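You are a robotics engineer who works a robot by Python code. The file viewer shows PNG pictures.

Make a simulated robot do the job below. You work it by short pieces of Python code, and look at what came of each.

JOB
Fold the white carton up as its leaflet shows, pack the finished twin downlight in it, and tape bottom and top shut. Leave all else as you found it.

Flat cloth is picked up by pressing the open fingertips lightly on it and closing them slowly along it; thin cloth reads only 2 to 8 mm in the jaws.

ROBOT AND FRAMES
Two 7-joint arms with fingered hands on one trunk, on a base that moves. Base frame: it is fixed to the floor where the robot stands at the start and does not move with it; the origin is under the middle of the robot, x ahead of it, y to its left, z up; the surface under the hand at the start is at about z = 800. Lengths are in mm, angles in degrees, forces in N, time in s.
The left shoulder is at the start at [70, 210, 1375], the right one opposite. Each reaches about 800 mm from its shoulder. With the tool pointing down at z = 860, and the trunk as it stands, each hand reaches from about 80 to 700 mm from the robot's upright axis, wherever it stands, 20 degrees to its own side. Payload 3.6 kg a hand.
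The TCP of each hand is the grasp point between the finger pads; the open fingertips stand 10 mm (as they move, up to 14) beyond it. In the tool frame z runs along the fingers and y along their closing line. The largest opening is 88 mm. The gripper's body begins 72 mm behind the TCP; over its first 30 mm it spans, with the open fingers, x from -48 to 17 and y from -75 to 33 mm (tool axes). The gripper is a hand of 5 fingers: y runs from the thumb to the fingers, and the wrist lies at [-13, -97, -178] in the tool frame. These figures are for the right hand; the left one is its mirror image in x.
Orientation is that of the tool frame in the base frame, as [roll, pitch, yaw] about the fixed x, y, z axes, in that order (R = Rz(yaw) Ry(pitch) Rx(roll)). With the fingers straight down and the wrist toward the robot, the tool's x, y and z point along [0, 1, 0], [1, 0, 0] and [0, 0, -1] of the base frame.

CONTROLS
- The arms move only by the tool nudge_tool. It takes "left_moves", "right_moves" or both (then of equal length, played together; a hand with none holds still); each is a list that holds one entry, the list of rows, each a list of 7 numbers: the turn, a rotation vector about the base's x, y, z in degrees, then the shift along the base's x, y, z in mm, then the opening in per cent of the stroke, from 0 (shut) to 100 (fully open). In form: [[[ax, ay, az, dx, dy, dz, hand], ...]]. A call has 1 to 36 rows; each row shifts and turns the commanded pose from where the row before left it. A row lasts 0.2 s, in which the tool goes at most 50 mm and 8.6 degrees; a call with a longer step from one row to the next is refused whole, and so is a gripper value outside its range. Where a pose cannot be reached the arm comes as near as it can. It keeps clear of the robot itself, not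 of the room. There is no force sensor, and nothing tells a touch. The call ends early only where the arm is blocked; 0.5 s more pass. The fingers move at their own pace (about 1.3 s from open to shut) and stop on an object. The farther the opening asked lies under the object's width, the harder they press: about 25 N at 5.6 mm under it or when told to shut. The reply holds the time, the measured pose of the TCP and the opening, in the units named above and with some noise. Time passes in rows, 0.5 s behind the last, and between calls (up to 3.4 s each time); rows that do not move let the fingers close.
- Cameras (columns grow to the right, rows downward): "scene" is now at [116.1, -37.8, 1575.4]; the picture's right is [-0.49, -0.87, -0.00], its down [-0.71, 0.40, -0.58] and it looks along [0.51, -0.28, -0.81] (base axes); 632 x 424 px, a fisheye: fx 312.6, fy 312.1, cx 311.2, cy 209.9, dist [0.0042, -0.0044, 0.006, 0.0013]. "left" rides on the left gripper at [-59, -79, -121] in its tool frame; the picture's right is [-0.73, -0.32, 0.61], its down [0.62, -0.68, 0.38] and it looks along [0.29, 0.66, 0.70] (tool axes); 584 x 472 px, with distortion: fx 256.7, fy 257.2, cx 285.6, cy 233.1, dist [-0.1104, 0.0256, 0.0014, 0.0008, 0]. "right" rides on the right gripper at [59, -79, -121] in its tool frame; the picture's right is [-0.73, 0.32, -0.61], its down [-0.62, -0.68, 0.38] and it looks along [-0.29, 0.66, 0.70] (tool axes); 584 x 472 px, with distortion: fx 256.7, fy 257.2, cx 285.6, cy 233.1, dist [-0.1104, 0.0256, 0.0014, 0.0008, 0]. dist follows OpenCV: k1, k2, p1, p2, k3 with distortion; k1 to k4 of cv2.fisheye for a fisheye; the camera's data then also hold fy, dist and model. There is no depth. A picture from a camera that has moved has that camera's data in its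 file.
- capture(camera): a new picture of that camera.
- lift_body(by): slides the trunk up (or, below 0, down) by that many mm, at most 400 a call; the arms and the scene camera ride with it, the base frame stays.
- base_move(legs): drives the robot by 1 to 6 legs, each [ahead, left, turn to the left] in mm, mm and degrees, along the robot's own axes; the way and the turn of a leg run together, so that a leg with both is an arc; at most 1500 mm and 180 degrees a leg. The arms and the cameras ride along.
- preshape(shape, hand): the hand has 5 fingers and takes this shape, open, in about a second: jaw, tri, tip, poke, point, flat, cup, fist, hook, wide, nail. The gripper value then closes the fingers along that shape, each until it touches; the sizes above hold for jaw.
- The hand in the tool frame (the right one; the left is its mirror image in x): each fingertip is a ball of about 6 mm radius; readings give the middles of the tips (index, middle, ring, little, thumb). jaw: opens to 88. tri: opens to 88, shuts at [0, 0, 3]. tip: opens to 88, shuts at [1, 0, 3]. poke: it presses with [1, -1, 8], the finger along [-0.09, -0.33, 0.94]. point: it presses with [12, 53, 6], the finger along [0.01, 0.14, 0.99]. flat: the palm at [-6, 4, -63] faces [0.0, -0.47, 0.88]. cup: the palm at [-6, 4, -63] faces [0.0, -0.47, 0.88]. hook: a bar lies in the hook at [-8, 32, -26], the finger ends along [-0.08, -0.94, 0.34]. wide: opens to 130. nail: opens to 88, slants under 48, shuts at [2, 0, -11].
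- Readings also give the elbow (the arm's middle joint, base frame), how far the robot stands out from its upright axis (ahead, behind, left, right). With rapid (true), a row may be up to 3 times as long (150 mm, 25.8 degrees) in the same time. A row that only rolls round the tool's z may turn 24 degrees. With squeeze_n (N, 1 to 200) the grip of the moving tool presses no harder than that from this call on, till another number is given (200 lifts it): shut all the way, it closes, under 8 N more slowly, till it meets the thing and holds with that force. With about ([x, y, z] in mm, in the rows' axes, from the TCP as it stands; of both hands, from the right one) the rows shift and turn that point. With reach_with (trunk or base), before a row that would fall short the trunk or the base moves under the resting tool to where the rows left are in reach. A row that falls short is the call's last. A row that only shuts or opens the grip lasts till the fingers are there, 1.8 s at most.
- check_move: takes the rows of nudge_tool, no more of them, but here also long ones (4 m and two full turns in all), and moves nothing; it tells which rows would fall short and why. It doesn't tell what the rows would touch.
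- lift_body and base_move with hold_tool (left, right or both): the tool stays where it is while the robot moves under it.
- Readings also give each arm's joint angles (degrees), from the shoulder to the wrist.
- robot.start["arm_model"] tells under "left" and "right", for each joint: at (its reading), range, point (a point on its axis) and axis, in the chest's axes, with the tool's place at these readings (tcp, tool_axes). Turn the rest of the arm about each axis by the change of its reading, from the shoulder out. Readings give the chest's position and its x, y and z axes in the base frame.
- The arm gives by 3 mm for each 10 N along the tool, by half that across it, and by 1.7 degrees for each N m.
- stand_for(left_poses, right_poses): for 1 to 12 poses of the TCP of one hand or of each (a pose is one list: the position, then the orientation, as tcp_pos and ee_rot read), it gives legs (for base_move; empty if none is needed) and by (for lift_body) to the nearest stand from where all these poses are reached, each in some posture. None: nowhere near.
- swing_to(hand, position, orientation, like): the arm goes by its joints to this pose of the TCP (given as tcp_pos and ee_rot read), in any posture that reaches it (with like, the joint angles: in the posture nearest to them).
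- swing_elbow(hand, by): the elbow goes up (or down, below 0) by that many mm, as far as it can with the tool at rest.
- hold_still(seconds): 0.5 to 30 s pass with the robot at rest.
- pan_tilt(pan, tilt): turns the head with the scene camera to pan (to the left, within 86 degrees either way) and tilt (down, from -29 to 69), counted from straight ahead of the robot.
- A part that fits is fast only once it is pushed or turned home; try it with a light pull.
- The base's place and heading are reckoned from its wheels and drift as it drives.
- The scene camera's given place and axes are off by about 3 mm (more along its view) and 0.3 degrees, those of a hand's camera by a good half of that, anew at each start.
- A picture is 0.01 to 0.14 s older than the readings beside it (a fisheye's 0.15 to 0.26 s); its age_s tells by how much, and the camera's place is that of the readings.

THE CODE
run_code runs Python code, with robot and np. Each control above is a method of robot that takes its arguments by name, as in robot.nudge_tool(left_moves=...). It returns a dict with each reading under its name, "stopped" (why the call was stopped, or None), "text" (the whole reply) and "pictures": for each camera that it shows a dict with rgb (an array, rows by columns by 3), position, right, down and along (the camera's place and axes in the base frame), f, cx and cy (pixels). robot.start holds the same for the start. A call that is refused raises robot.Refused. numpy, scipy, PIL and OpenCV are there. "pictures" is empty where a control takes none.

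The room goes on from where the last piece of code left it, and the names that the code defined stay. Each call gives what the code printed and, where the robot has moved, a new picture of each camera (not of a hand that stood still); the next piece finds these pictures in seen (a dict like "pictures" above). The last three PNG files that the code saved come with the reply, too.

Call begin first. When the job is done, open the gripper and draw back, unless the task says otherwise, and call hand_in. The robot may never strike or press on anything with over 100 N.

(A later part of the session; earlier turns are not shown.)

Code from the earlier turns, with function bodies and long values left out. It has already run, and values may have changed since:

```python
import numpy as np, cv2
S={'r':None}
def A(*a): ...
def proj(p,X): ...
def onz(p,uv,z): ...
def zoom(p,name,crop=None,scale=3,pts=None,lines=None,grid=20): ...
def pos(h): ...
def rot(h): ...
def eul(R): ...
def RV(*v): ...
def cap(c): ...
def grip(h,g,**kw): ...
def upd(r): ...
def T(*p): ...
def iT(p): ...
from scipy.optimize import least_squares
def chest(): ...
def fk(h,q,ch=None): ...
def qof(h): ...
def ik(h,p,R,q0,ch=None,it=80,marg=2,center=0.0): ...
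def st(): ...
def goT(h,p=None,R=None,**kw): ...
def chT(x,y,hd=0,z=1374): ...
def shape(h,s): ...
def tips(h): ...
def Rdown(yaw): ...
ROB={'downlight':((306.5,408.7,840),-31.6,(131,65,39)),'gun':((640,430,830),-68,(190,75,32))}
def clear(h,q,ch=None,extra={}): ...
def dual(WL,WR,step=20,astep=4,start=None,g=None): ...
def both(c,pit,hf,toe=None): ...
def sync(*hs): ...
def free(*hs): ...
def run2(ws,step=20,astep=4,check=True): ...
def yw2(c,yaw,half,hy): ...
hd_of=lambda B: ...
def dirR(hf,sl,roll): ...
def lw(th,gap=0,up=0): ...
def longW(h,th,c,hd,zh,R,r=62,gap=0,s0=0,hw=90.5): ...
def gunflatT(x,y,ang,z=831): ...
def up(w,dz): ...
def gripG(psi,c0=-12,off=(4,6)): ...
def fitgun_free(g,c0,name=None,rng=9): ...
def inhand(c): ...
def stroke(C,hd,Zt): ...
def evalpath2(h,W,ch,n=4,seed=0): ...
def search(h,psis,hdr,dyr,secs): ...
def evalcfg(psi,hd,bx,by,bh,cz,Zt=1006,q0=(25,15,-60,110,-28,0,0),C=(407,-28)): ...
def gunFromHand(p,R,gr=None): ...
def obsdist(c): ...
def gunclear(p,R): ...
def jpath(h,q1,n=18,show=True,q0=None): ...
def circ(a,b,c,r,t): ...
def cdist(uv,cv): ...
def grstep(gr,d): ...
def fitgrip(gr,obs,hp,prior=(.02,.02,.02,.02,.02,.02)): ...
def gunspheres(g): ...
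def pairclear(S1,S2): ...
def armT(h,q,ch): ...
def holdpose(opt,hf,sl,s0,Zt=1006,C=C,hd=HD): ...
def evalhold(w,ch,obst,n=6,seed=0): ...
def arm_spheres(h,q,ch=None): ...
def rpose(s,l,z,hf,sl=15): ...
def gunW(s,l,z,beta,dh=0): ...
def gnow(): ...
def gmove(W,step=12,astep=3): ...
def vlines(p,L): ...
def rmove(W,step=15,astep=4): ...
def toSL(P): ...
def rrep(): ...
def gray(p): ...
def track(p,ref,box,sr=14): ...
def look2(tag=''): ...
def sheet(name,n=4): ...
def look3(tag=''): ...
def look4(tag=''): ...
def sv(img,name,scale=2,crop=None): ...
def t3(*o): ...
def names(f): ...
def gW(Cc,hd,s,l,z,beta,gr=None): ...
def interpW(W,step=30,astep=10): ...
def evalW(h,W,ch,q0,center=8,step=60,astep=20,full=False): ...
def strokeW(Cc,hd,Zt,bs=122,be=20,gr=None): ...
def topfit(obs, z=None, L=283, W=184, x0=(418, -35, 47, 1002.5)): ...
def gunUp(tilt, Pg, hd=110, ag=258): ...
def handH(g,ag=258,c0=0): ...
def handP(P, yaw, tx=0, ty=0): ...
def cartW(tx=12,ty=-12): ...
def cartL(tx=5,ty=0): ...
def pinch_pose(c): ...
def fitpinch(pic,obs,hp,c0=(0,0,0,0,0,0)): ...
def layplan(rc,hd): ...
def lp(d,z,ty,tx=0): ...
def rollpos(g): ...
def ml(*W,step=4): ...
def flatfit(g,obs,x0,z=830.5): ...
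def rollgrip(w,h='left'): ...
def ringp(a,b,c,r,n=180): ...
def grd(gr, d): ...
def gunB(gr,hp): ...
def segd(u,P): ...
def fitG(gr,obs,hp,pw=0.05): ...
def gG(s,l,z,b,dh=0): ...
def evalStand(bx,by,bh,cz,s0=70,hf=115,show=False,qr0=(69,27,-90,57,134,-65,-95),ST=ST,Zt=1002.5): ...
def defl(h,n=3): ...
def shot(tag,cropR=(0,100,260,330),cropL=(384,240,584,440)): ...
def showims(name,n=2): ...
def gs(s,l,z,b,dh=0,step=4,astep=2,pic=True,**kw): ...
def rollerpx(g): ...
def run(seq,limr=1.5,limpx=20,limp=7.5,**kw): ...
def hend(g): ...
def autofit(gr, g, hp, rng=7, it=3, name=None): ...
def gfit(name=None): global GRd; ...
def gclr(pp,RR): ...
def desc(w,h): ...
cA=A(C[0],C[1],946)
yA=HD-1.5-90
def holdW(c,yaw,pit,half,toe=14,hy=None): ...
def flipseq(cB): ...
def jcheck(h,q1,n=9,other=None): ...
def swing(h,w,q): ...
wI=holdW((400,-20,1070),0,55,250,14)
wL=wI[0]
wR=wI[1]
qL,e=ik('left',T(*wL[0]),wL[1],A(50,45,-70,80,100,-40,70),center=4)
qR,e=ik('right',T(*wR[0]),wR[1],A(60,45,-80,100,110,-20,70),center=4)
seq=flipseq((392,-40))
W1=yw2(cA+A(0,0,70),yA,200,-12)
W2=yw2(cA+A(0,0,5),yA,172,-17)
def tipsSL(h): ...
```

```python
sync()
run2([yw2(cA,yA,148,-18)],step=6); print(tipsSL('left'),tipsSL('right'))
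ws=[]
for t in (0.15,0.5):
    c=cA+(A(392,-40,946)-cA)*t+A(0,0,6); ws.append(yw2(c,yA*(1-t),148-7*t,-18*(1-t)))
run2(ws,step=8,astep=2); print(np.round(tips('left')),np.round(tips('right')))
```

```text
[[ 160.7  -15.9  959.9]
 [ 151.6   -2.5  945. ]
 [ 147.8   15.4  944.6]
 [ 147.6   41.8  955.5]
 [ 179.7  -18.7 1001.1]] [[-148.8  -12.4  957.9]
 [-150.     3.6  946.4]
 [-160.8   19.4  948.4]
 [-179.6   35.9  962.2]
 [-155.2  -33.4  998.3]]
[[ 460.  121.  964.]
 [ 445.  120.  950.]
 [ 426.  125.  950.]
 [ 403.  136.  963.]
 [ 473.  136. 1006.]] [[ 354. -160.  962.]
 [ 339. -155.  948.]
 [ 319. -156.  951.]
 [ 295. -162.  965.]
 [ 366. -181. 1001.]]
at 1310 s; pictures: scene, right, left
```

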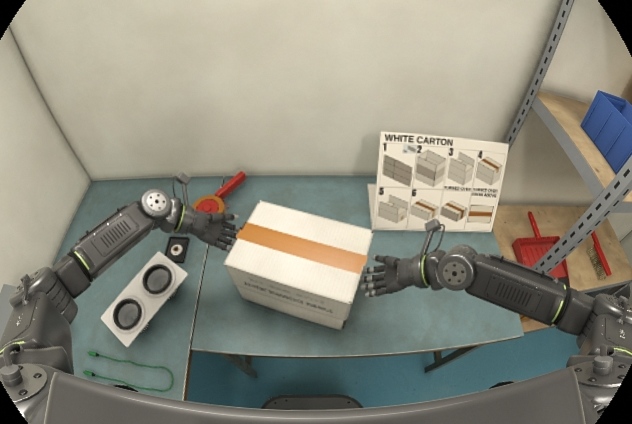

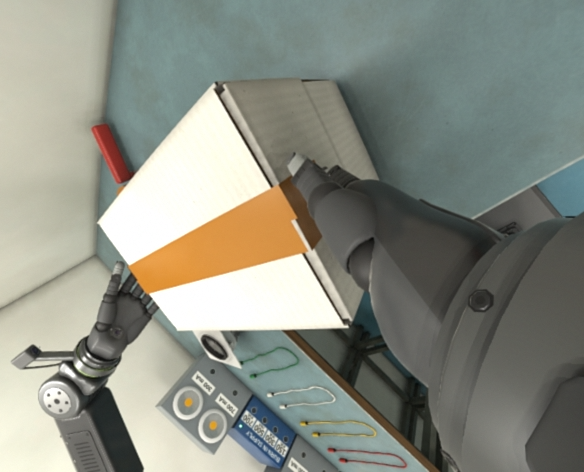

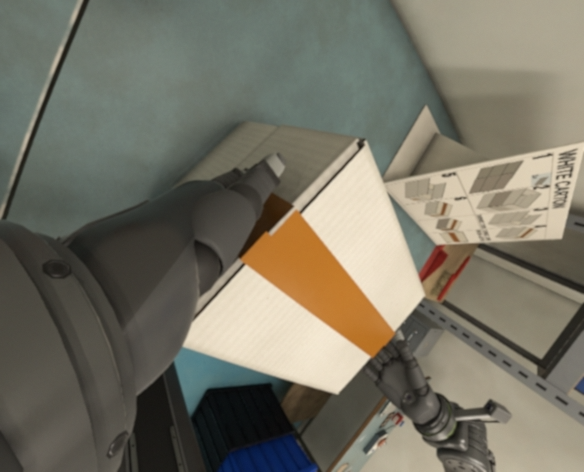

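```python
run2([yw2(A(392,-40,952),0,142,0)],step=8,astep=2)
run2([yw2(A(392,-40,945),0,142,0)],step=4)
run2([yw2(A(392,-40,945),0,165,0)],step=6); run2([yw2(A(392,-40,950),0,185,0)],step=12); free()
pC=cap('scene'); zoom(pC,'a.png',crop=(220,180,420,360),scale=5,grid=10); st()
```

```text
left T [ 369.9  123.7 1034.8] z [ 0.01 -1.   -0.04] y [ 0.35  0.04 -0.94] open 0.0 flat q [ 30  60 -58  96 117 -40  77] elbT [  78.  422. 1241.]
right T [ 378.3 -205.9 1037.6] z [ 0.01  1.   -0.03] y [ 0.26 -0.03 -0.96] open 0.0 flat q [ 29  58 -54  94 113 -46  84] elbT [  91. -504. 1230.]
baseT [-88.51 -44.7 ] hd 0.1 chest z 1384.9 t 1315.4
at 1315 s; pictures: scene, right, left, a.png
```

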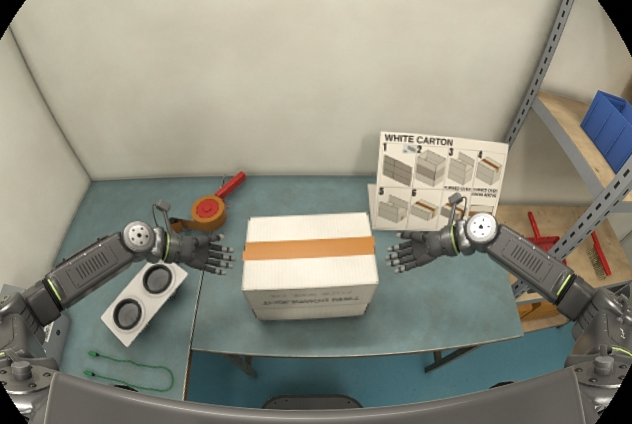

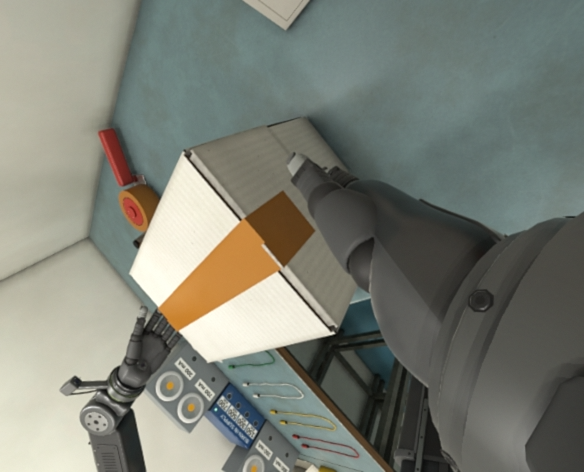

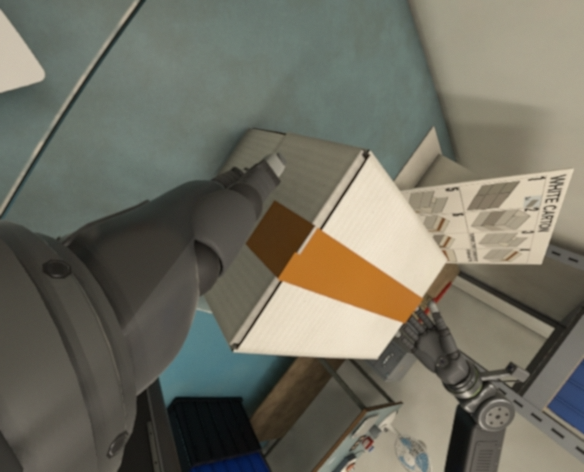

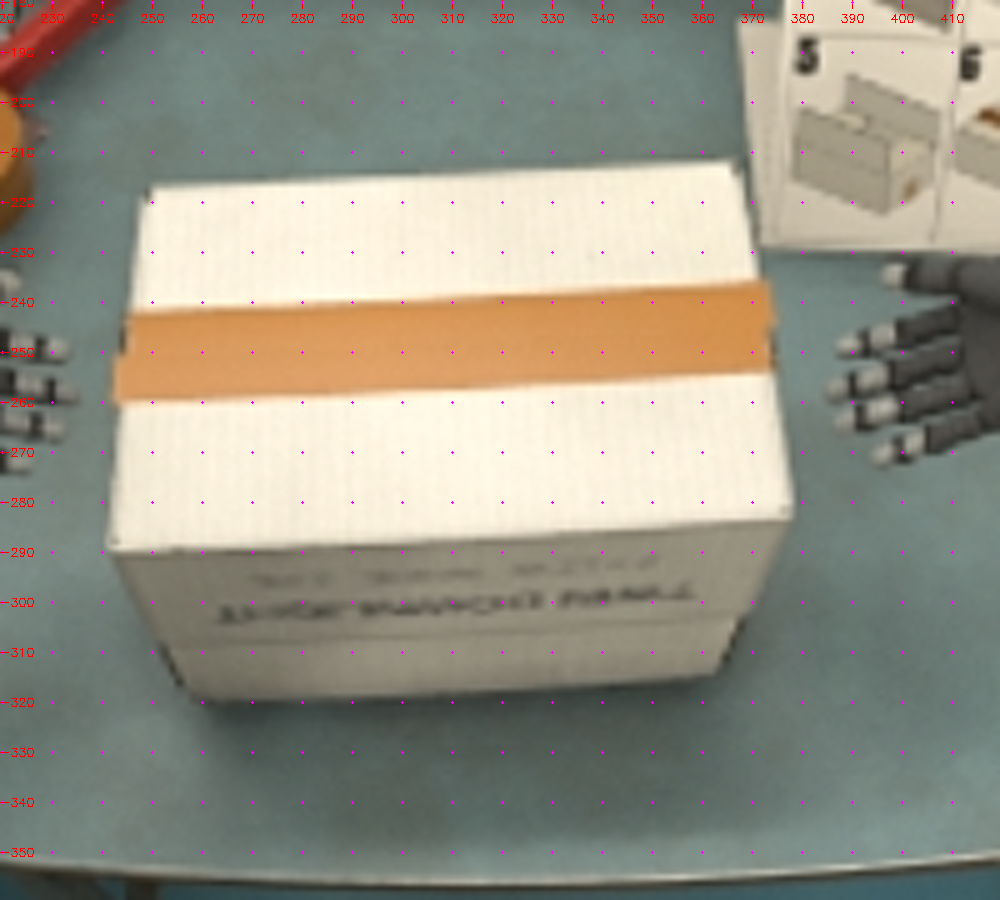

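```python
cc=topfit([(pC,[(378.5,283.5),(241,290),(248,217),(367.5,211.5)])],z=998,x0=(392,-40,92,1000))
C=A(cc[0]-4,cc[1]-1.5);HD=cc[2];ROB['carton']=((C[0],C[1],902),HD,(142,92.5,101))
cB_=A(C[0]+6,C[1],944)
run2([both(cB_,35,182),both(cB_,0,178)]); st()
sync(); run2([both(cB_,0,152)],step=8); run2([both(cB_,0,140)],step=4)
print(np.round(tips('left')),np.round(tips('right')))
run2([both(cB_+A(0,0,50),0,140)],step=6)
```

```text
top [392.6 -36.2  93.  998.5] res [ 0.  -0.3  1.2 -1.2 -0.1  0.5 -1.3  1.8  0.5]
left T [311.2 101.4 952.3] z [ 0.24 -0.97 -0.  ] y [ 0.97  0.24 -0.  ] open 0.0 flat q [ 13  48 -73  81  50  47  82] elbT [  36.  377. 1164.]
right T [ 310.9 -176.8  951.1] z [0.24 0.97 0.  ] y [ 0.97 -0.24 -0.  ] open 0.0 flat q [  2  44 -57  82  36  41  88] elbT [   9. -447. 1149.]
baseT [-88.51 -44.7 ] hd 0.1 chest z 1385.1 t 1319.9
[[388. 111. 962.]
 [398. 111. 944.]
 [390. 111. 925.]
 [368. 115. 907.]
 [350. 118. 987.]] [[ 387. -185.  962.]
 [ 398. -184.  943.]
 [ 389. -185.  925.]
 [ 367. -189.  906.]
 [ 350. -194.  986.]]
at 1325 s; pictures: scene, right, left
```

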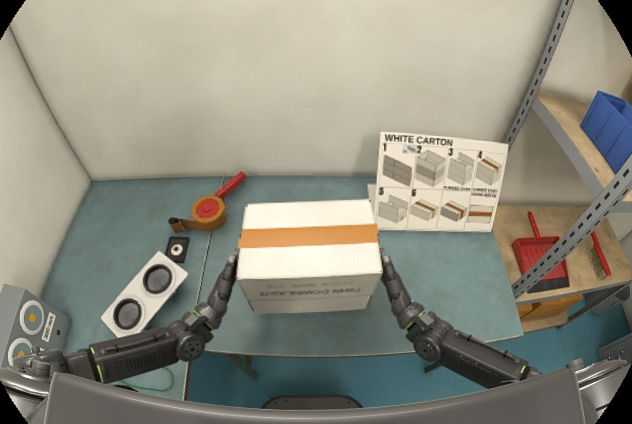

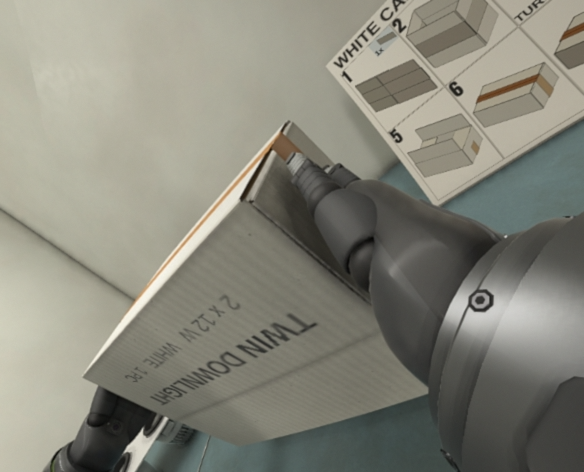

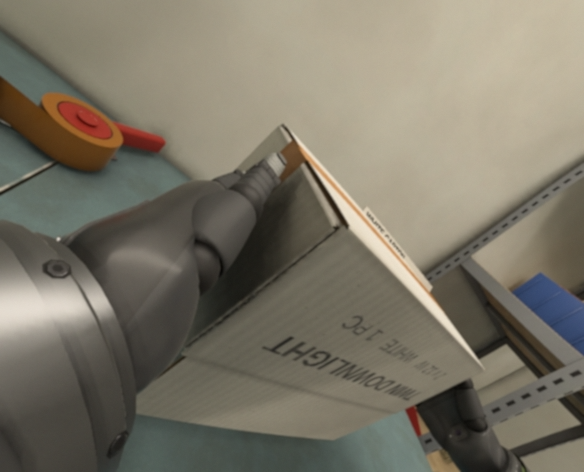

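```python
cx_,cy_=cB_[0],cB_[1]
run2([both(A(cx_,cy_,994),45,140),both(A(cx_,cy_,965),75,140),both(A(cx_,cy_,925),90,140),both(A(cx_,cy_,902),90,140)],step=12,astep=3)
st(); p=cap('scene'); zoom(p,'a.png',crop=(210,190,420,370),scale=5,grid=20)
```

```text
left T [402.4  69.7 979.9] z [-0.   -0.96 -0.27] y [ 0.    0.27 -0.96] open 0.1 flat q [  85   38 -135   84  155  -27   82] elbT [ 230.  337. 1338.]
right T [ 404.8 -144.   981. ] z [-0.01  0.96 -0.26] y [ 0.   -0.26 -0.96] open 0.3 flat q [ 28  35 -41  84  78 -70 112] elbT [ 124. -416. 1157.]
baseT [-88.51 -44.7 ] hd 0.1 chest z 1383.8 t 1332.9
at 1333 s; pictures: scene, right, left, a.png
```

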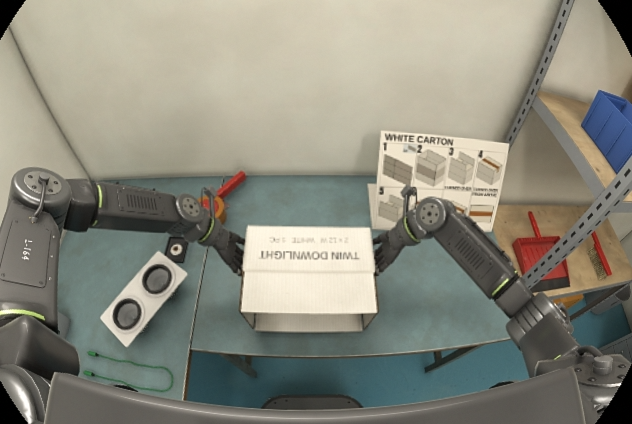

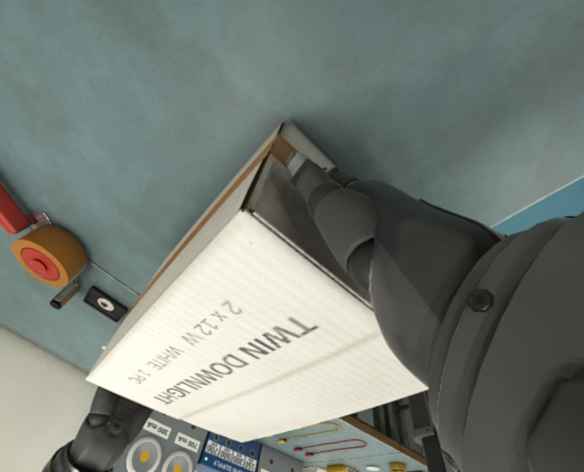

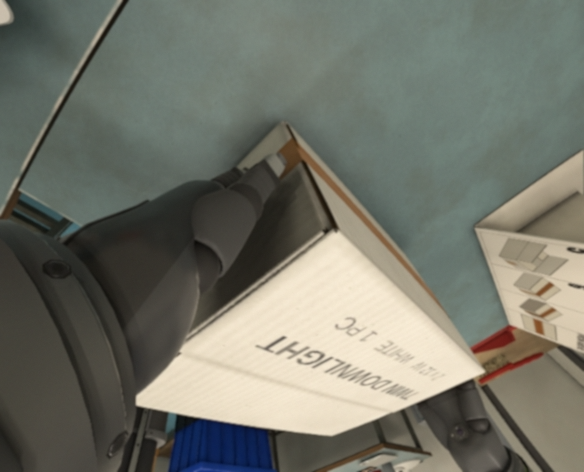

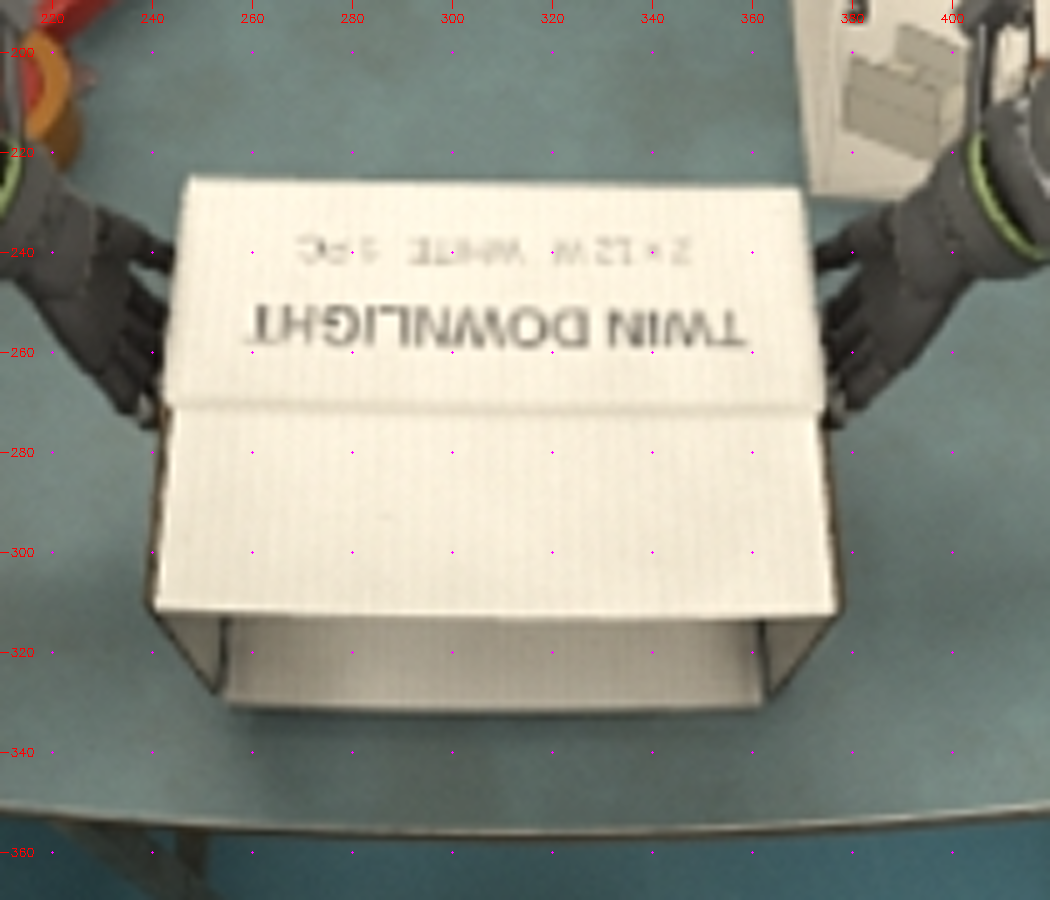

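```python
run2([both(A(cx_,cy_,887),90,140)],step=4)
run2([both(A(cx_,cy_,887),90,162)],step=6); run2([both(A(cx_,cy_,892),88,180)],step=10); free()
p=cap('scene')
for nm,u,z in (('farL',(247,225),982),('farR',(370,227),982),('hingeL',(242,271),982),('hingeR',(374.5,272),982)): print(nm,np.round(iT(onz(p,u,z))))
cC=A(402,cy_,894)
run2([both(cC,45,182),both(cC,0,180)]); st()
print(clear('left',qof('left'))[:3])
zoom(p,'a.png',crop=(210,190,420,370),scale=5,grid=10)
```

```text
farL [467. 114. 982.]
farR [ 463. -181.  982.]
hingeL [343. 110. 982.]
hingeR [ 343. -180.  982.]
left T [320.2 103.4 902.4] z [ 0.24 -0.97  0.  ] y [ 0.97  0.24 -0.  ] open 80.7 flat q [ -8  10   1  62 131 -56 -45] elbT [ -37.  221. 1081.]
right T [ 319.5 -179.8  902.6] z [ 0.24  0.97 -0.  ] y [ 0.97 -0.24 -0.  ] open 0.3 flat q [ -9   6   5  64 126 -56 -43] elbT [ -40. -292. 1080.]
baseT [-88.51 -44.7 ] hd 0.1 chest z 1383.4 t 1342.0
[(27, 'carton', 'fing'), (39, 'table', 'hand'), (42, 'tableL', 'hand')]
at 1342 s; pictures: scene, right, left, a.png
```

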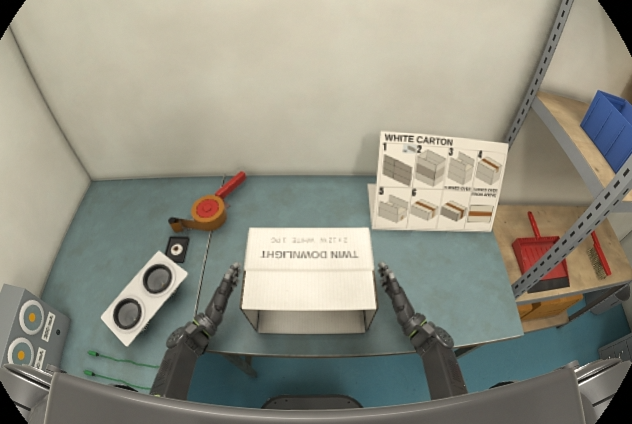

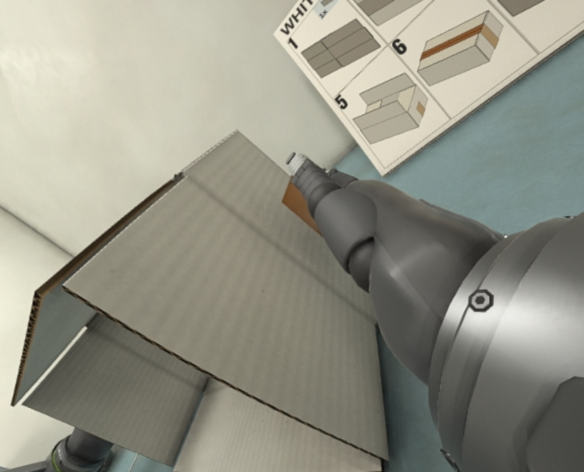

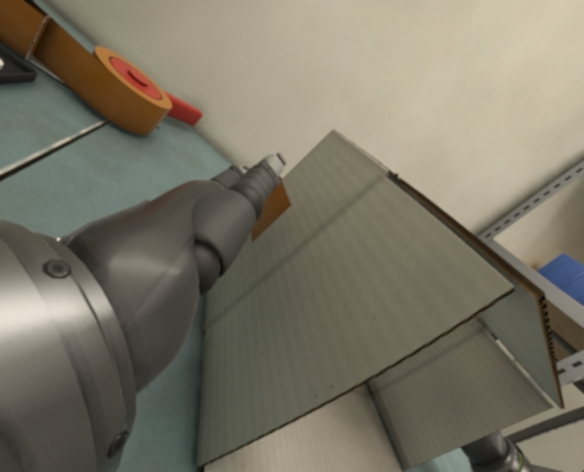

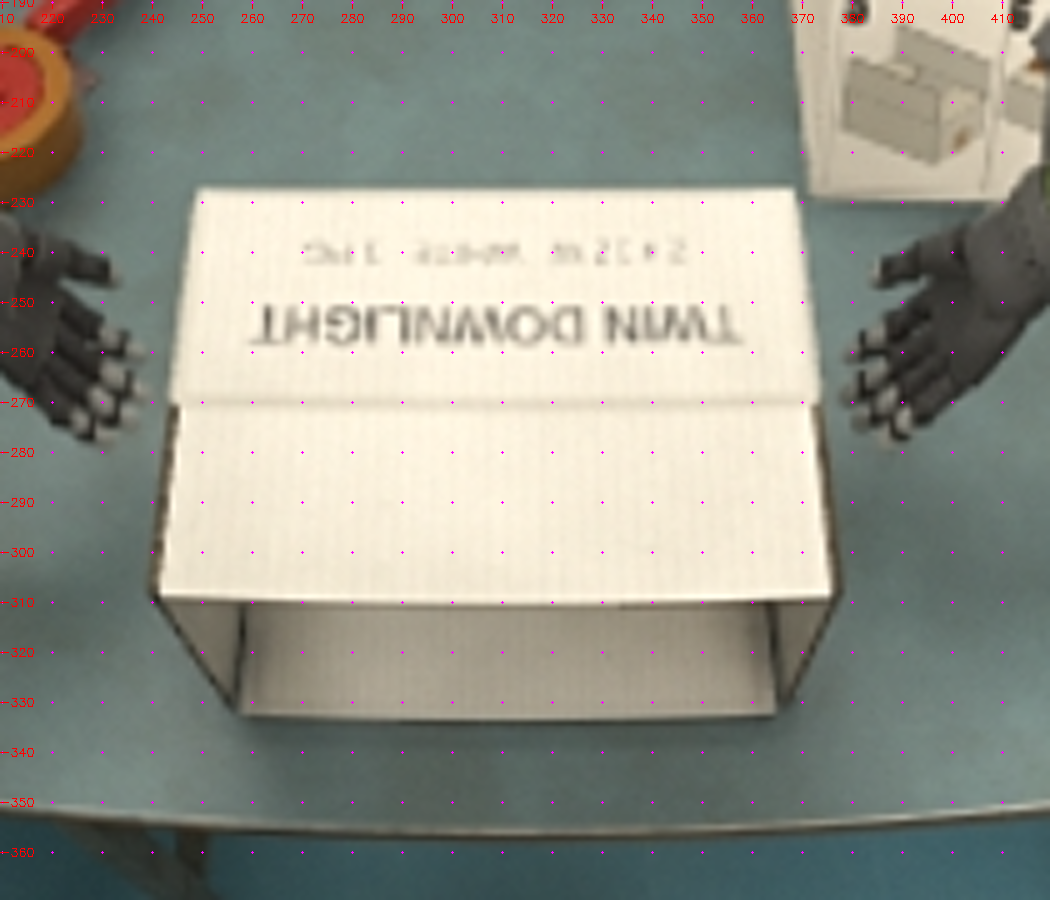

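```python
seqC=[both(cC,0,140),both(cC+A(0,0,35),3,140),both(cC+A(0,0,40),45,140),both(A(398,cy_,905),80,140),both(A(395,cy_,872),90,140),both(A(395,cy_,855),90,140)]
L_,R__=dual([k[0] for k in seqC],[k[1] for k in seqC],step=30,astep=6)
print(len(L_)); r=robot.check_move(left_moves=[L_],right_moves=[R__]); print(r['text'][:600])
for i,h in enumerate(('left','right')):
    r=evalW(h,[k[i] for k in seqC],chest(),qof(h),center=0,full=True,step=50,astep=12); print(h,[round(k[2]) for k in r],np.round(r[-1][0]))
```

```text
20
every row is in reach
left fingertips at the last pose, as now bent (base frame): [[427.0, 6.0, 862.0], [408.0, 7.0, 853.0], [390.0, 14.0, 860.0], [374.0, 24.0, 882.0], [452.0, 9.0, 899.0]]
right fingertips at the last pose, as now bent (base frame): [[361.0, -272.0, 862.0], [343.0, -265.0, 853.0], [325.0, -263.0, 860.0], [306.0, -264.0, 880.0], [382.0, -288.0, 898.0]]
left [29, 33, 43, 46, 38, 12, 3, 2, 2, 2, 2] [  75.   33. -131.   73.  162.  -29.   73.]
right [26, 29, 38, 45, 40, 36, 32, 21, 11, 6, 7] [ 22.  24. -29.  74.  70. -74. 101.]
at 1342 s; pictures: scene
```

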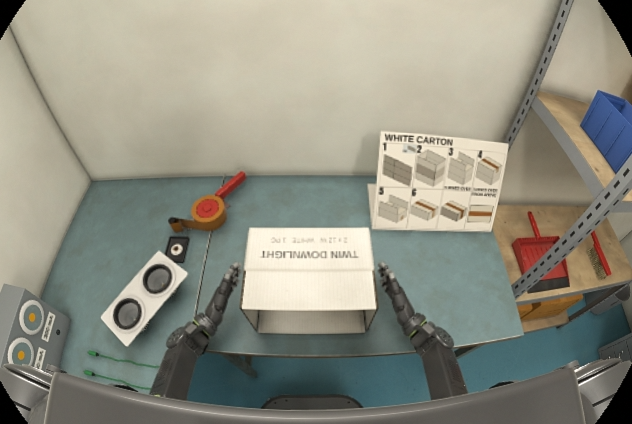

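```python
sync(); run2([both(cC,0,152)],step=8); run2([both(cC,0,140)],step=4)
print(np.round(tips('left')),np.round(tips('right')))
run2(seqC[1:2],step=6)
run2(seqC[2:5],step=10,astep=2.5); st()
```

```text
[[394. 109. 911.]
 [404. 108. 891.]
 [396. 109. 872.]
 [374. 113. 855.]
 [356. 117. 935.]] [[ 396. -185.  911.]
 [ 406. -185.  891.]
 [ 398. -186.  873.]
 [ 375. -189.  855.]
 [ 358. -193.  935.]]
left T [405.3  69.7 949.5] z [-0.   -0.96 -0.26] y [-0.    0.26 -0.96] open 80.6 flat q [  78   36 -130   77  154  -29   80] elbT [ 228.  329. 1313.]
right T [ 405.5 -144.7  950.8] z [-0.    0.96 -0.27] y [ 0.   -0.27 -0.96] open 0.0 flat q [  78   35 -132   78  156  -27   80] elbT [ 238. -412. 1313.]
baseT [-88.51 -44.7 ] hd 0.1 chest z 1385.0 t 1354.8
at 1355 s; pictures: scene, right, left
```

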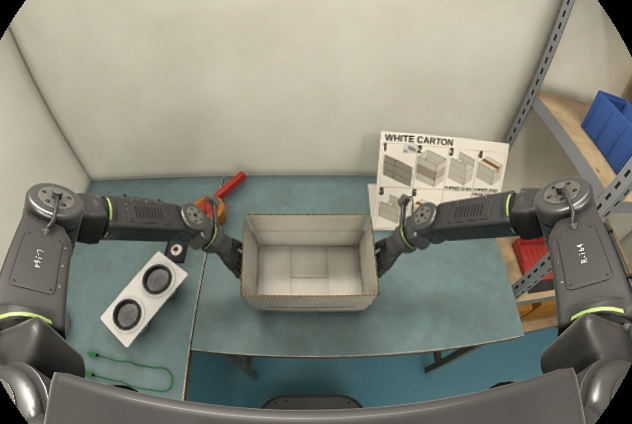

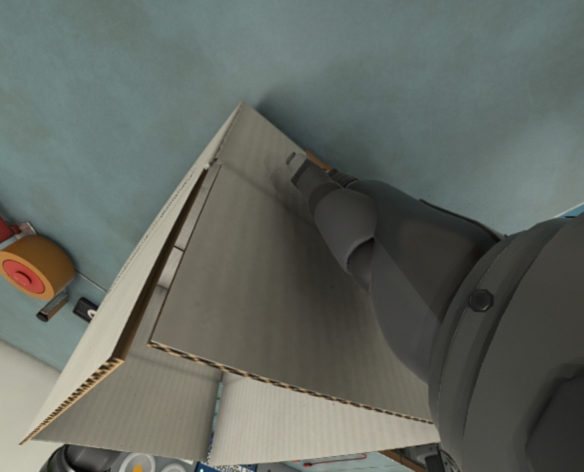

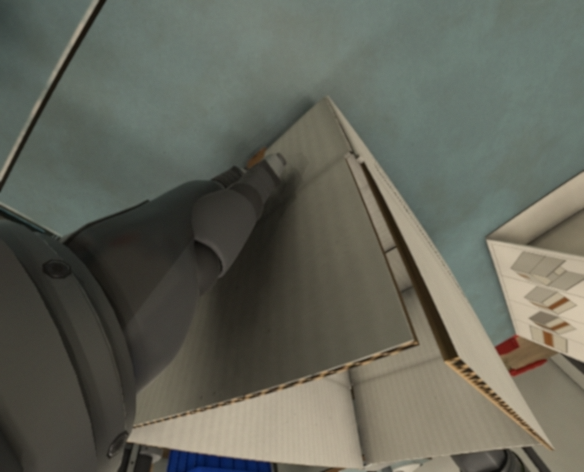

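```python
run2([both(A(395,cy_,854),90,140)],step=4)
run2([both(A(395,cy_,854),90,162)],step=6); run2([both(A(395,cy_,862),88,190)],step=10); free()
run2([both(A(395,cy_,1000),60,235)]); st()
pC=cap('scene'); zoom(pC,'a.png',crop=(220,190,400,340),scale=6,grid=10)
```

```text
left T [ 361.7  159.9 1073.8] z [ 0.13 -0.97 -0.21] y [ 0.49  0.24 -0.84] open 80.6 flat q [  77   74 -114  111  117  -15   82] elbT [  84.  456. 1352.]
right T [ 361.3 -234.  1075.5] z [ 0.12  0.97 -0.21] y [ 0.48 -0.24 -0.84] open 0.0 flat q [  85   72 -124  112  116  -11   87] elbT [ 104. -537. 1362.]
baseT [-88.51 -44.7 ] hd 0.1 chest z 1386.9 t 1361.3
at 1361 s; pictures: scene, right, left, a.png
```

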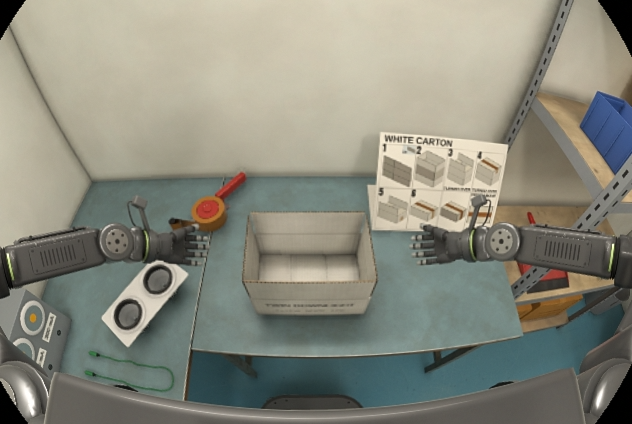

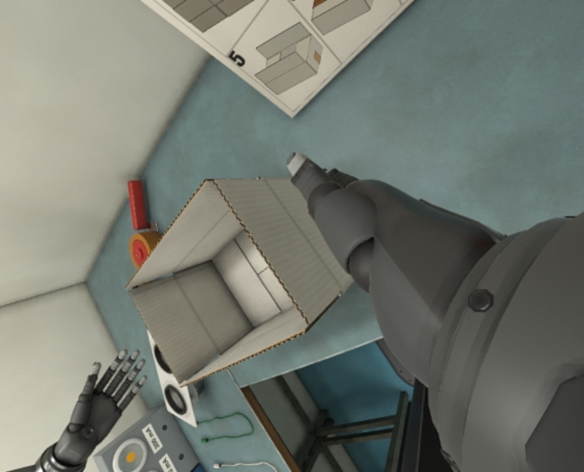

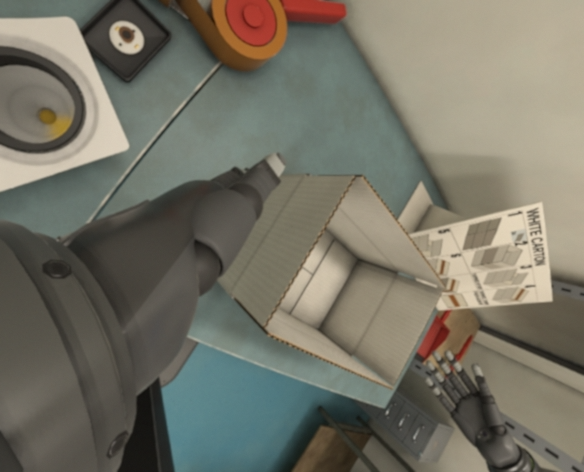

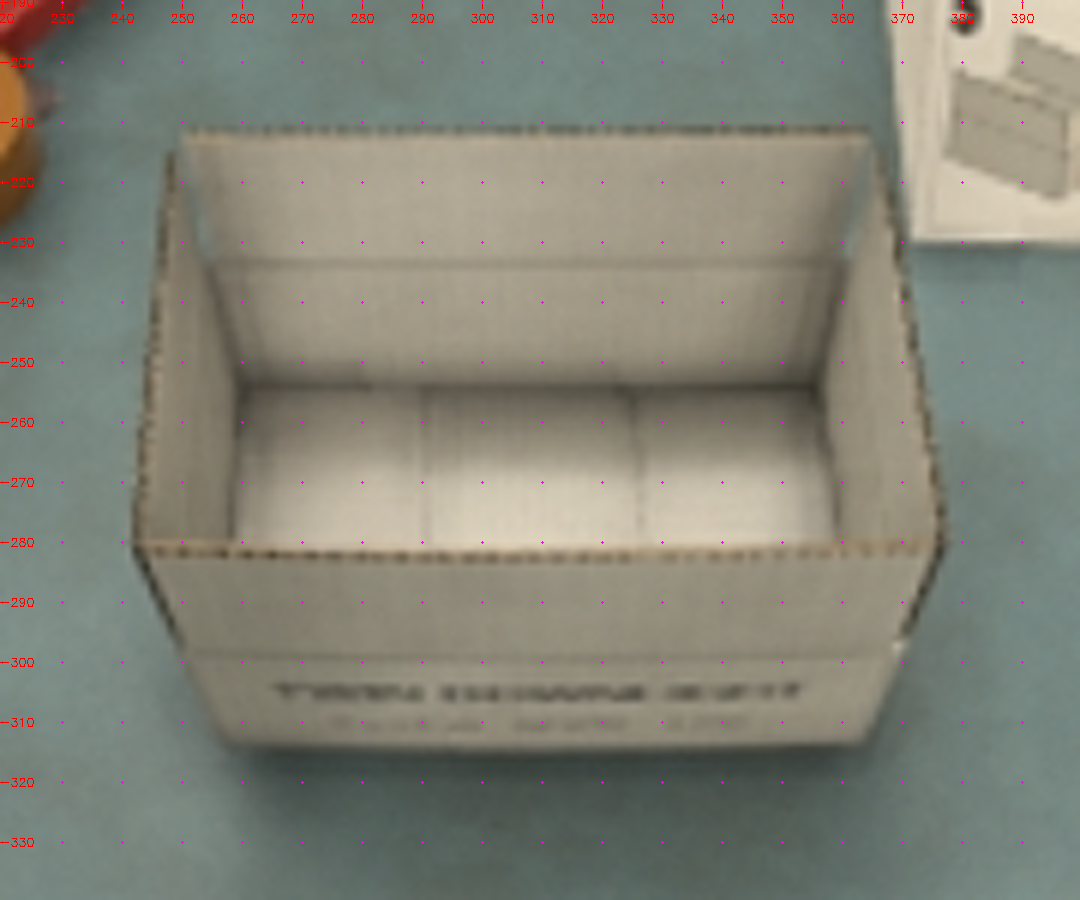

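```python
gL=cap('left'); gR=cap('right')
cc=topfit([(pC,[(376.5,280),(243,281),(248.5,211.5),(366,211.5)])],z=998,L=280,W=181,x0=(400,-40,90,1000))
c2=topfit([(gL,[(392,388),(267,331),(359,175),(445,288)])],z=1002,L=280,W=181,x0=(400,-40,90,1000))
c3=topfit([(gR,[(306,331),(182,385),(127,289),(209,179)])],z=1002,L=280,W=181,x0=(400,-40,90,1000))
C=A(397,-38);HD=90;ROB['carton']=((C[0],C[1],902),HD,(142,92.5,101))
def dW(x,y,z,yaw): return (A(x,y,z),Rdown(yaw))
Wd=[(iT(pos('left')),rot('left')),dW(320,370,1040,-31.6),dW(306.5,408.7,868.5,-31.6),dW(306.5,408.7,1000,-31.6),dW(340,260,1095,-60),dW(397,-38,1095,-90),dW(397,-38,876,-90)]
r=evalW('left',Wd,chest(),qof('left'),center=2,full=True,step=90,astep=20)
for k in r: print(np.round(iT(fk('left',k[0])[0])),np.round(k[0]).astype(int),round(k[1],1),round(k[2]))
```

```text
top [406.1 -35.2  91.4 998.3] res [-1.  -0.8 -0.5  0.   1.8  1.4 -0.1 -0.1  0.3]
top [ 402.9  -39.7   90.5 1002.9] res [ 0.4 -1.7 -2.1 -0.8  1.6  2.1 -0.1 -0.4  0.9]
top [ 401.5  -34.1   90.  1000.6] res [ 0.1 -0.6 -2.6  2.3 -0.4  0.1  1.  -0.5 -1.4]
[ 362.  160. 1074.] [  67   74 -103  111  110  -18   88] 0.0 33
[ 355.  195. 1068.] [ 64  77 -96 108 112 -26  65] 0.0 36
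[ 348.  230. 1063.] [ 62  79 -92 106 110 -30  46] 0.0 38
[ 341.  265. 1057.] [ 60  82 -89 105 106 -33  28] 0.0 39
[ 334.  300. 1051.] [ 59  84 -88 105 103 -32  10] 0.0 39
[ 327.  335. 1046.] [ 57  88 -87 105 101 -29  -9] 0.0 39
[ 320.  370. 1040.] [ 54  91 -87 106 103 -24 -32] 0.0 38
[313. 389. 954.] [ 43  82 -88  92 127 -16 -61] 0.0 37
[307. 409. 868.] [ 22  69 -69  72 146 -20 -88] 0.0 18
[307. 409. 934.] [ 28  80 -73  86 136 -18 -73] 0.0 28
[ 307.  409. 1000.] [ 35  89 -75  96 126 -21 -58] 0.0 38
[ 323.  334. 1047.] [ 41  88 -70 106 109 -32 -47] 0.0 38
[ 340.  260. 1095.] [ 47  81 -64 111 102 -47 -42] 0.0 33
[ 354.  186. 1095.] [ 50  69 -64 112  94 -52 -35] 0.0 29
[ 369.  111. 1095.] [ 55  56 -67 110  88 -57 -32] 0.0 24
[ 383.   37. 1095.] [ 59  43 -71 103  87 -60 -32] 0.0 21
[ 397.  -38. 1095.] [ 64  29 -74  92  88 -62 -36] 0.0 19
[ 397.  -38. 1022.] [ 58  27 -77  85  86 -56 -43] 0.0 25
[397. -38. 949.] [ 52  23 -78  74  86 -50 -52] 0.0 31
[397. -38. 876.] [ 46  16 -77  57  90 -47 -67] 0.0 34
at 1361 s; pictures: none, as the robot has not moved
```

```python
C=A(402,-37);HD=90.4;ROB['carton']=((C[0],C[1],902),HD,(142,92.5,101))
goT('left',*dW(320,370,1040,-31.6)); shape('left','tri')
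g1=cap('left')
goT('left',*dW(306.5,408.7,960,-31.6),g=85); g2=cap('left'); st(); print(np.round(S['r']['left_fingertips']))
sv(g1,'a.png',2); sv(g2,'b.png',2)
```

```text
left T [306.1 408.9 958. ] z [-0. -0. -1.] y [ 0.85 -0.53 -0.  ] open 74.5 tri q [  57   84 -104   90  143  -17  -75] elbT [  26.  467. 1349.]
right T [ 361.4 -233.5 1075.5] z [ 0.12  0.97 -0.21] y [ 0.48 -0.24 -0.84] open 0.0 flat q [  85   72 -124  112  116  -11   86] elbT [ 103. -538. 1359.]
baseT [-88.51 -44.7 ] hd 0.1 chest z 1387.5 t 1368.1
[[ -8.  42.   3.]
 [  8.  43.   3.]
 [ 21.  -6. -47.]
 [ 31.  -7. -52.]
 [  0. -44.   3.]]
at 1368 s; pictures: scene, left, a.png, b.png
```

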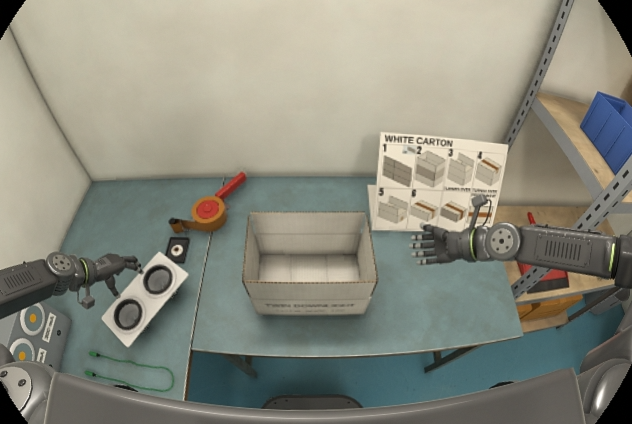

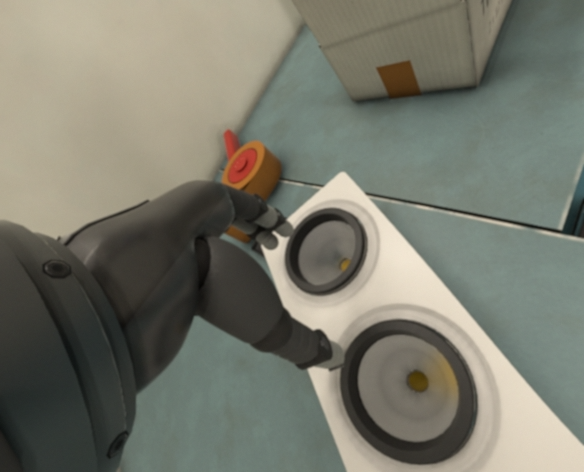

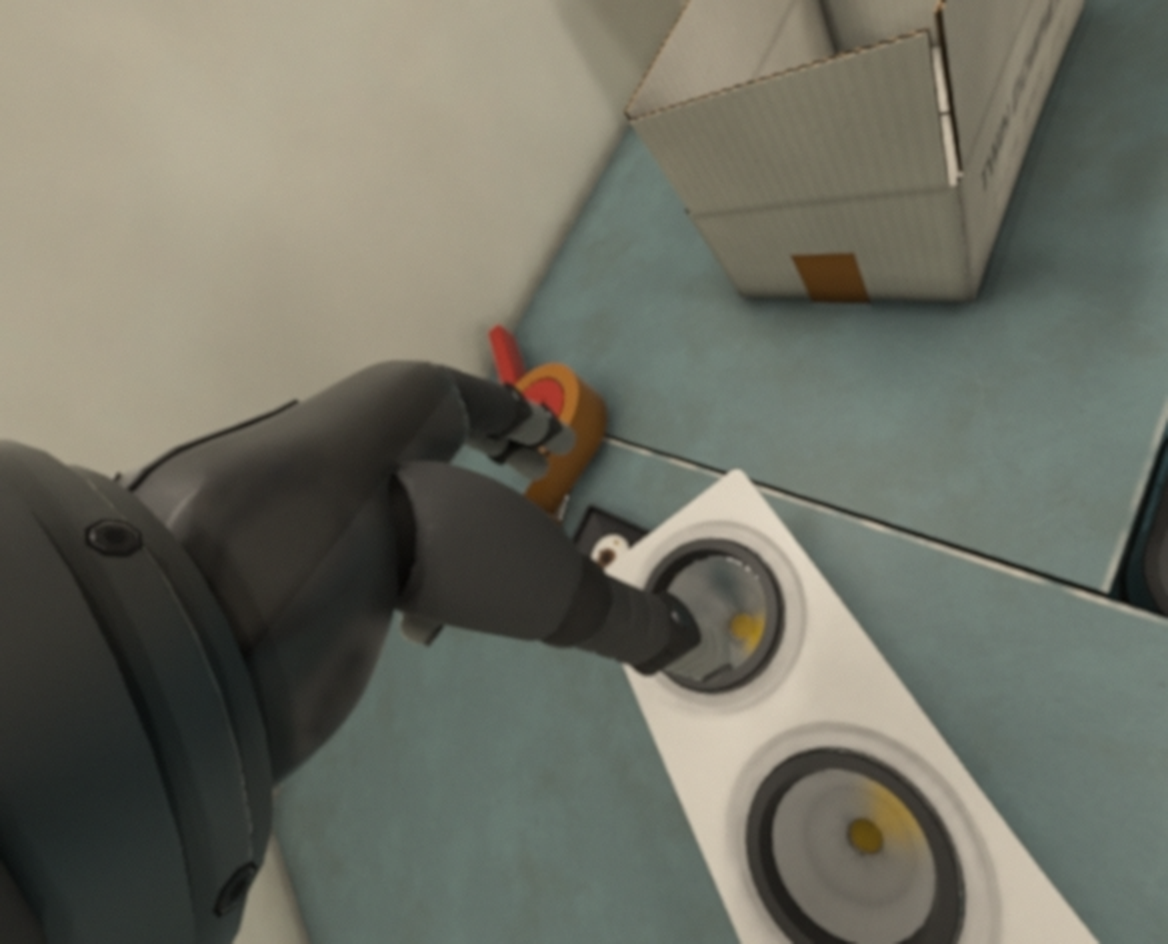

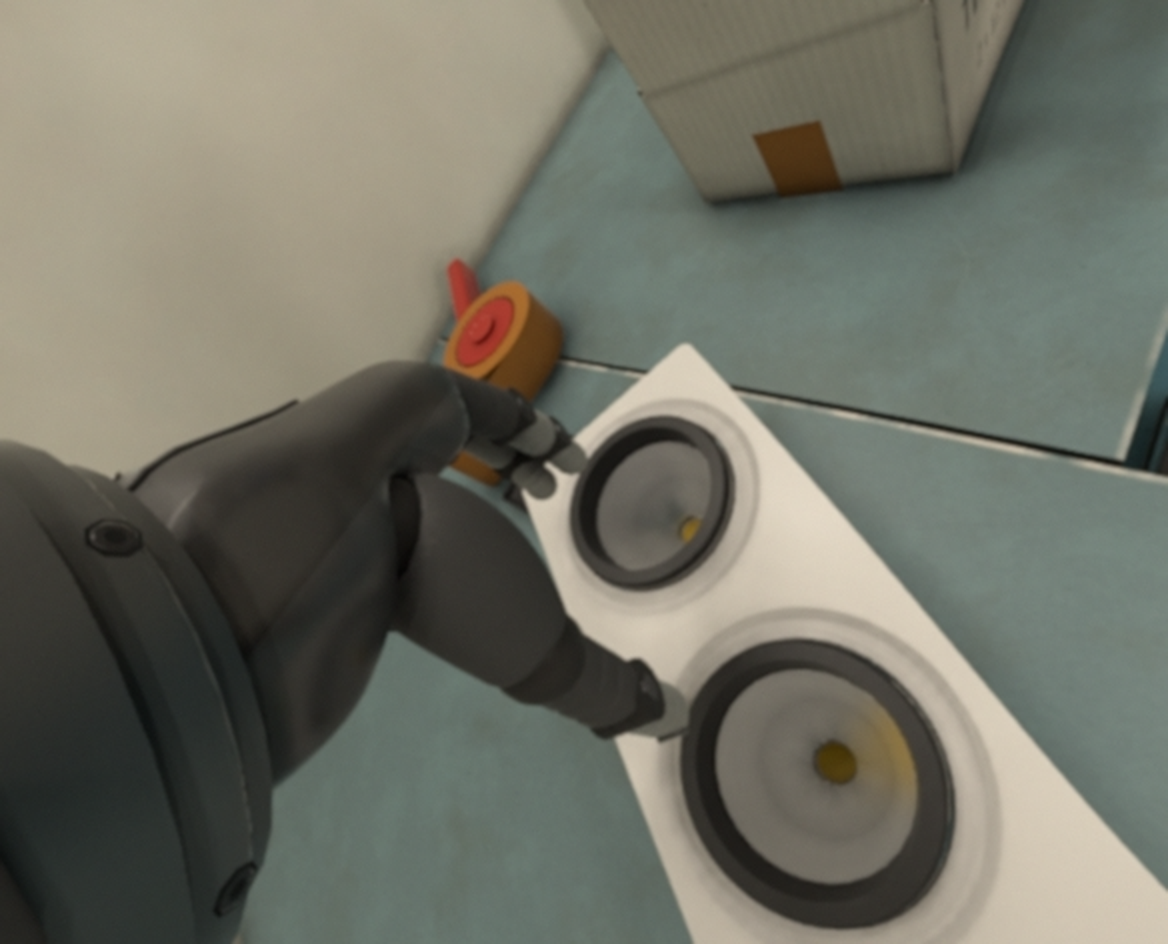

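```python
def platepts(c,L=262.5,W=130.4):
    R=RV(0,0,c[3])@RV(c[4],c[5],0)
    return [A(*c[:3])+R@A(a*L/2,b*W/2,0) for a,b in ((1,-1),(1,1),(-1,1),(-1,-1))]   # far-right, far-left, near-left, near-right
def seg3(a,b,n=40): return np.array([T(*(a+(b-a)*t)) for t in np.linspace(0,1,n)])
def fitplate(obs,c0,pt=0.5,show=True):
    def f(c):
        P=platepts(c); r=[]
        for pic,e,us in obs:
            cv=np.array(proj(pic,seg3(P[e],P[(e+1)%4])))[:,:2]
            r+=[segd(np.array(u,float),cv) for u in us]
        return np.r_[r,c[4]*pt,c[5]*pt]
    s=least_squares(f,np.array(c0,float)+0.01,loss='soft_l1'); 
    if show: print('plate',np.round(s.x,1),np.round(s.fun,1))
    return s.x
h2=lambda L:[(u/2,v/2) for u,v in L]
obs=[(g2,3,h2([(693,348),(800,470),(1168,897)])),(g2,1,h2([(523,495),(617,745),(692,944)])),(g2,0,h2([(578,437),(678,347)])),
     (g1,3,h2([(743,473),(870,645),(1098,944)])),(g1,1,h2([(625,668),(742,944)])),(g1,0,h2([(612,568),(730,471)]))]
cD=fitplate(obs,(306.5,408.7,875,-31.6,0,0))
P=platepts(cD); Ls=[(a,b) for e in range(4) for S_ in [seg3(P[e],P[(e+1)%4],12)] for a,b in zip(S_[:-1],S_[1:])]
Ls+=[(T(*(A(*cD[:3])+RV(0,0,cD[3])@A(x,-8,0))),T(*(A(*cD[:3])+RV(0,0,cD[3])@A(x,8,0)))) for x in (-44,0,44)]
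zoom(g2,'a.png',crop=(240,150,584,472),scale=3,grid=20,lines=Ls)
```

```text
plate [304.3 407.2 874.6 -31.6  -1.3   0.1] [ 0.5  0.2  0.2  0.1  0.2  0.3  0.1  0.1  0.1  0.8  0.6  0.1  0.2  0.8  0.6 -0.7  0. ]
at 1368 s; pictures: a.png
```

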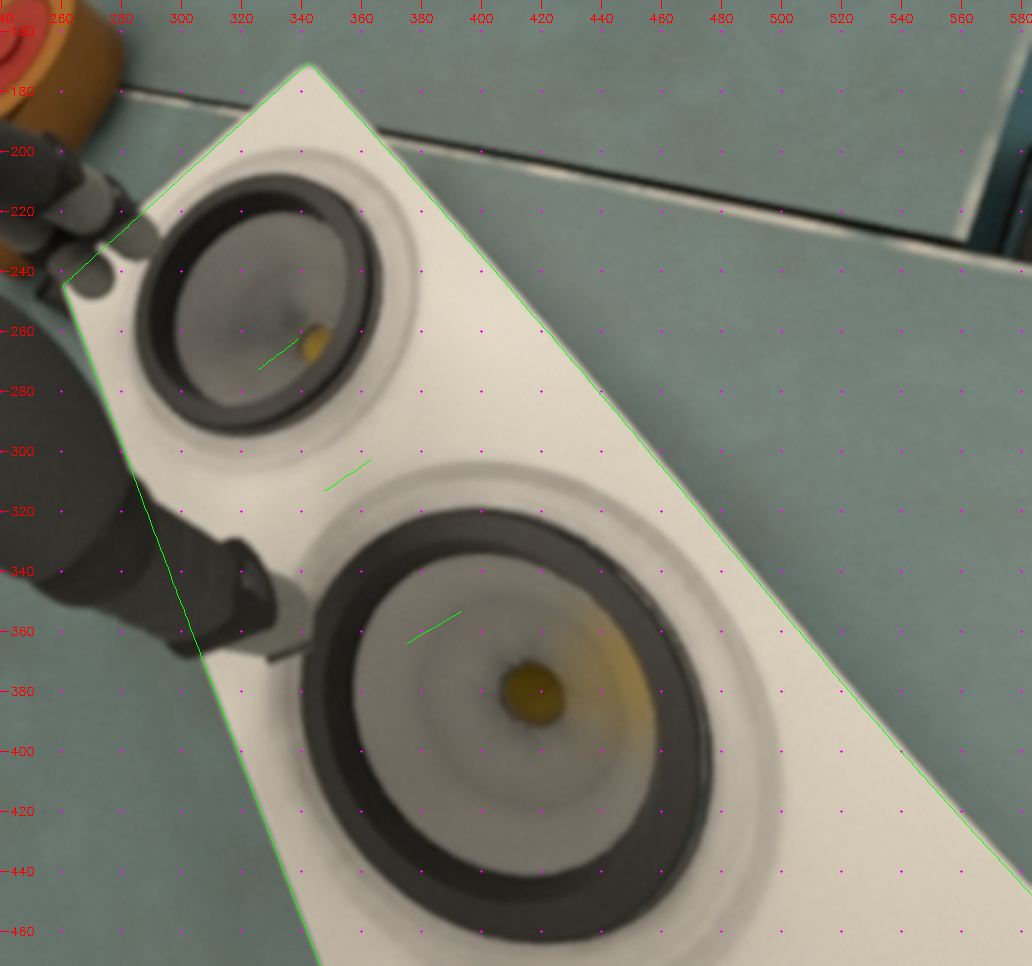

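```python
wD=dW(304.8,407.5,868.5,-31.6)
sync('left'); goT('left',*up(wD,25),step=15); goT('left',*wD,step=6); print(defl('left',1),np.round(S['r']['left_fingertips']))
grip('left',0); upd(robot.hold_still(seconds=2.0)); print(S['r']['left_opening'],np.round(S['r']['left_fingertips']))
gA=cap('left')
goT('left',*up(wD,35),step=4); upd(robot.hold_still(seconds=1.0)); print(S['r']['left_opening'],defl('left',1))
gB=cap('left'); p=cap('scene')
sv(gA,'a.png',1.5); zoom(p,'b.png',crop=(70,210,230,370),scale=6,grid=20)
```

```text
left pos err [-0.31 -2.89  1.3 ]
(array([-0.54,  0.19,  1.8 ]), array([ 0.12, -0.19,  0.  ])) [[ -8.  42.   3.]
 [  8.  43.   3.]
 [ 21.  -6. -47.]
 [ 31.  -7. -52.]
 [  0. -44.   3.]]
51.7 [[ -7.  35.   3.]
 [  6.  34.   3.]
 [ 21.  -4. -55.]
 [ 31.  -5. -59.]
 [ -0. -35.   4.]]
49.7 (array([-1.11, -0.46, -0.5 ]), array([ 0.03, -0.14,  0.  ]))
at 1377 s; pictures: scene, left, a.png, b.png
```

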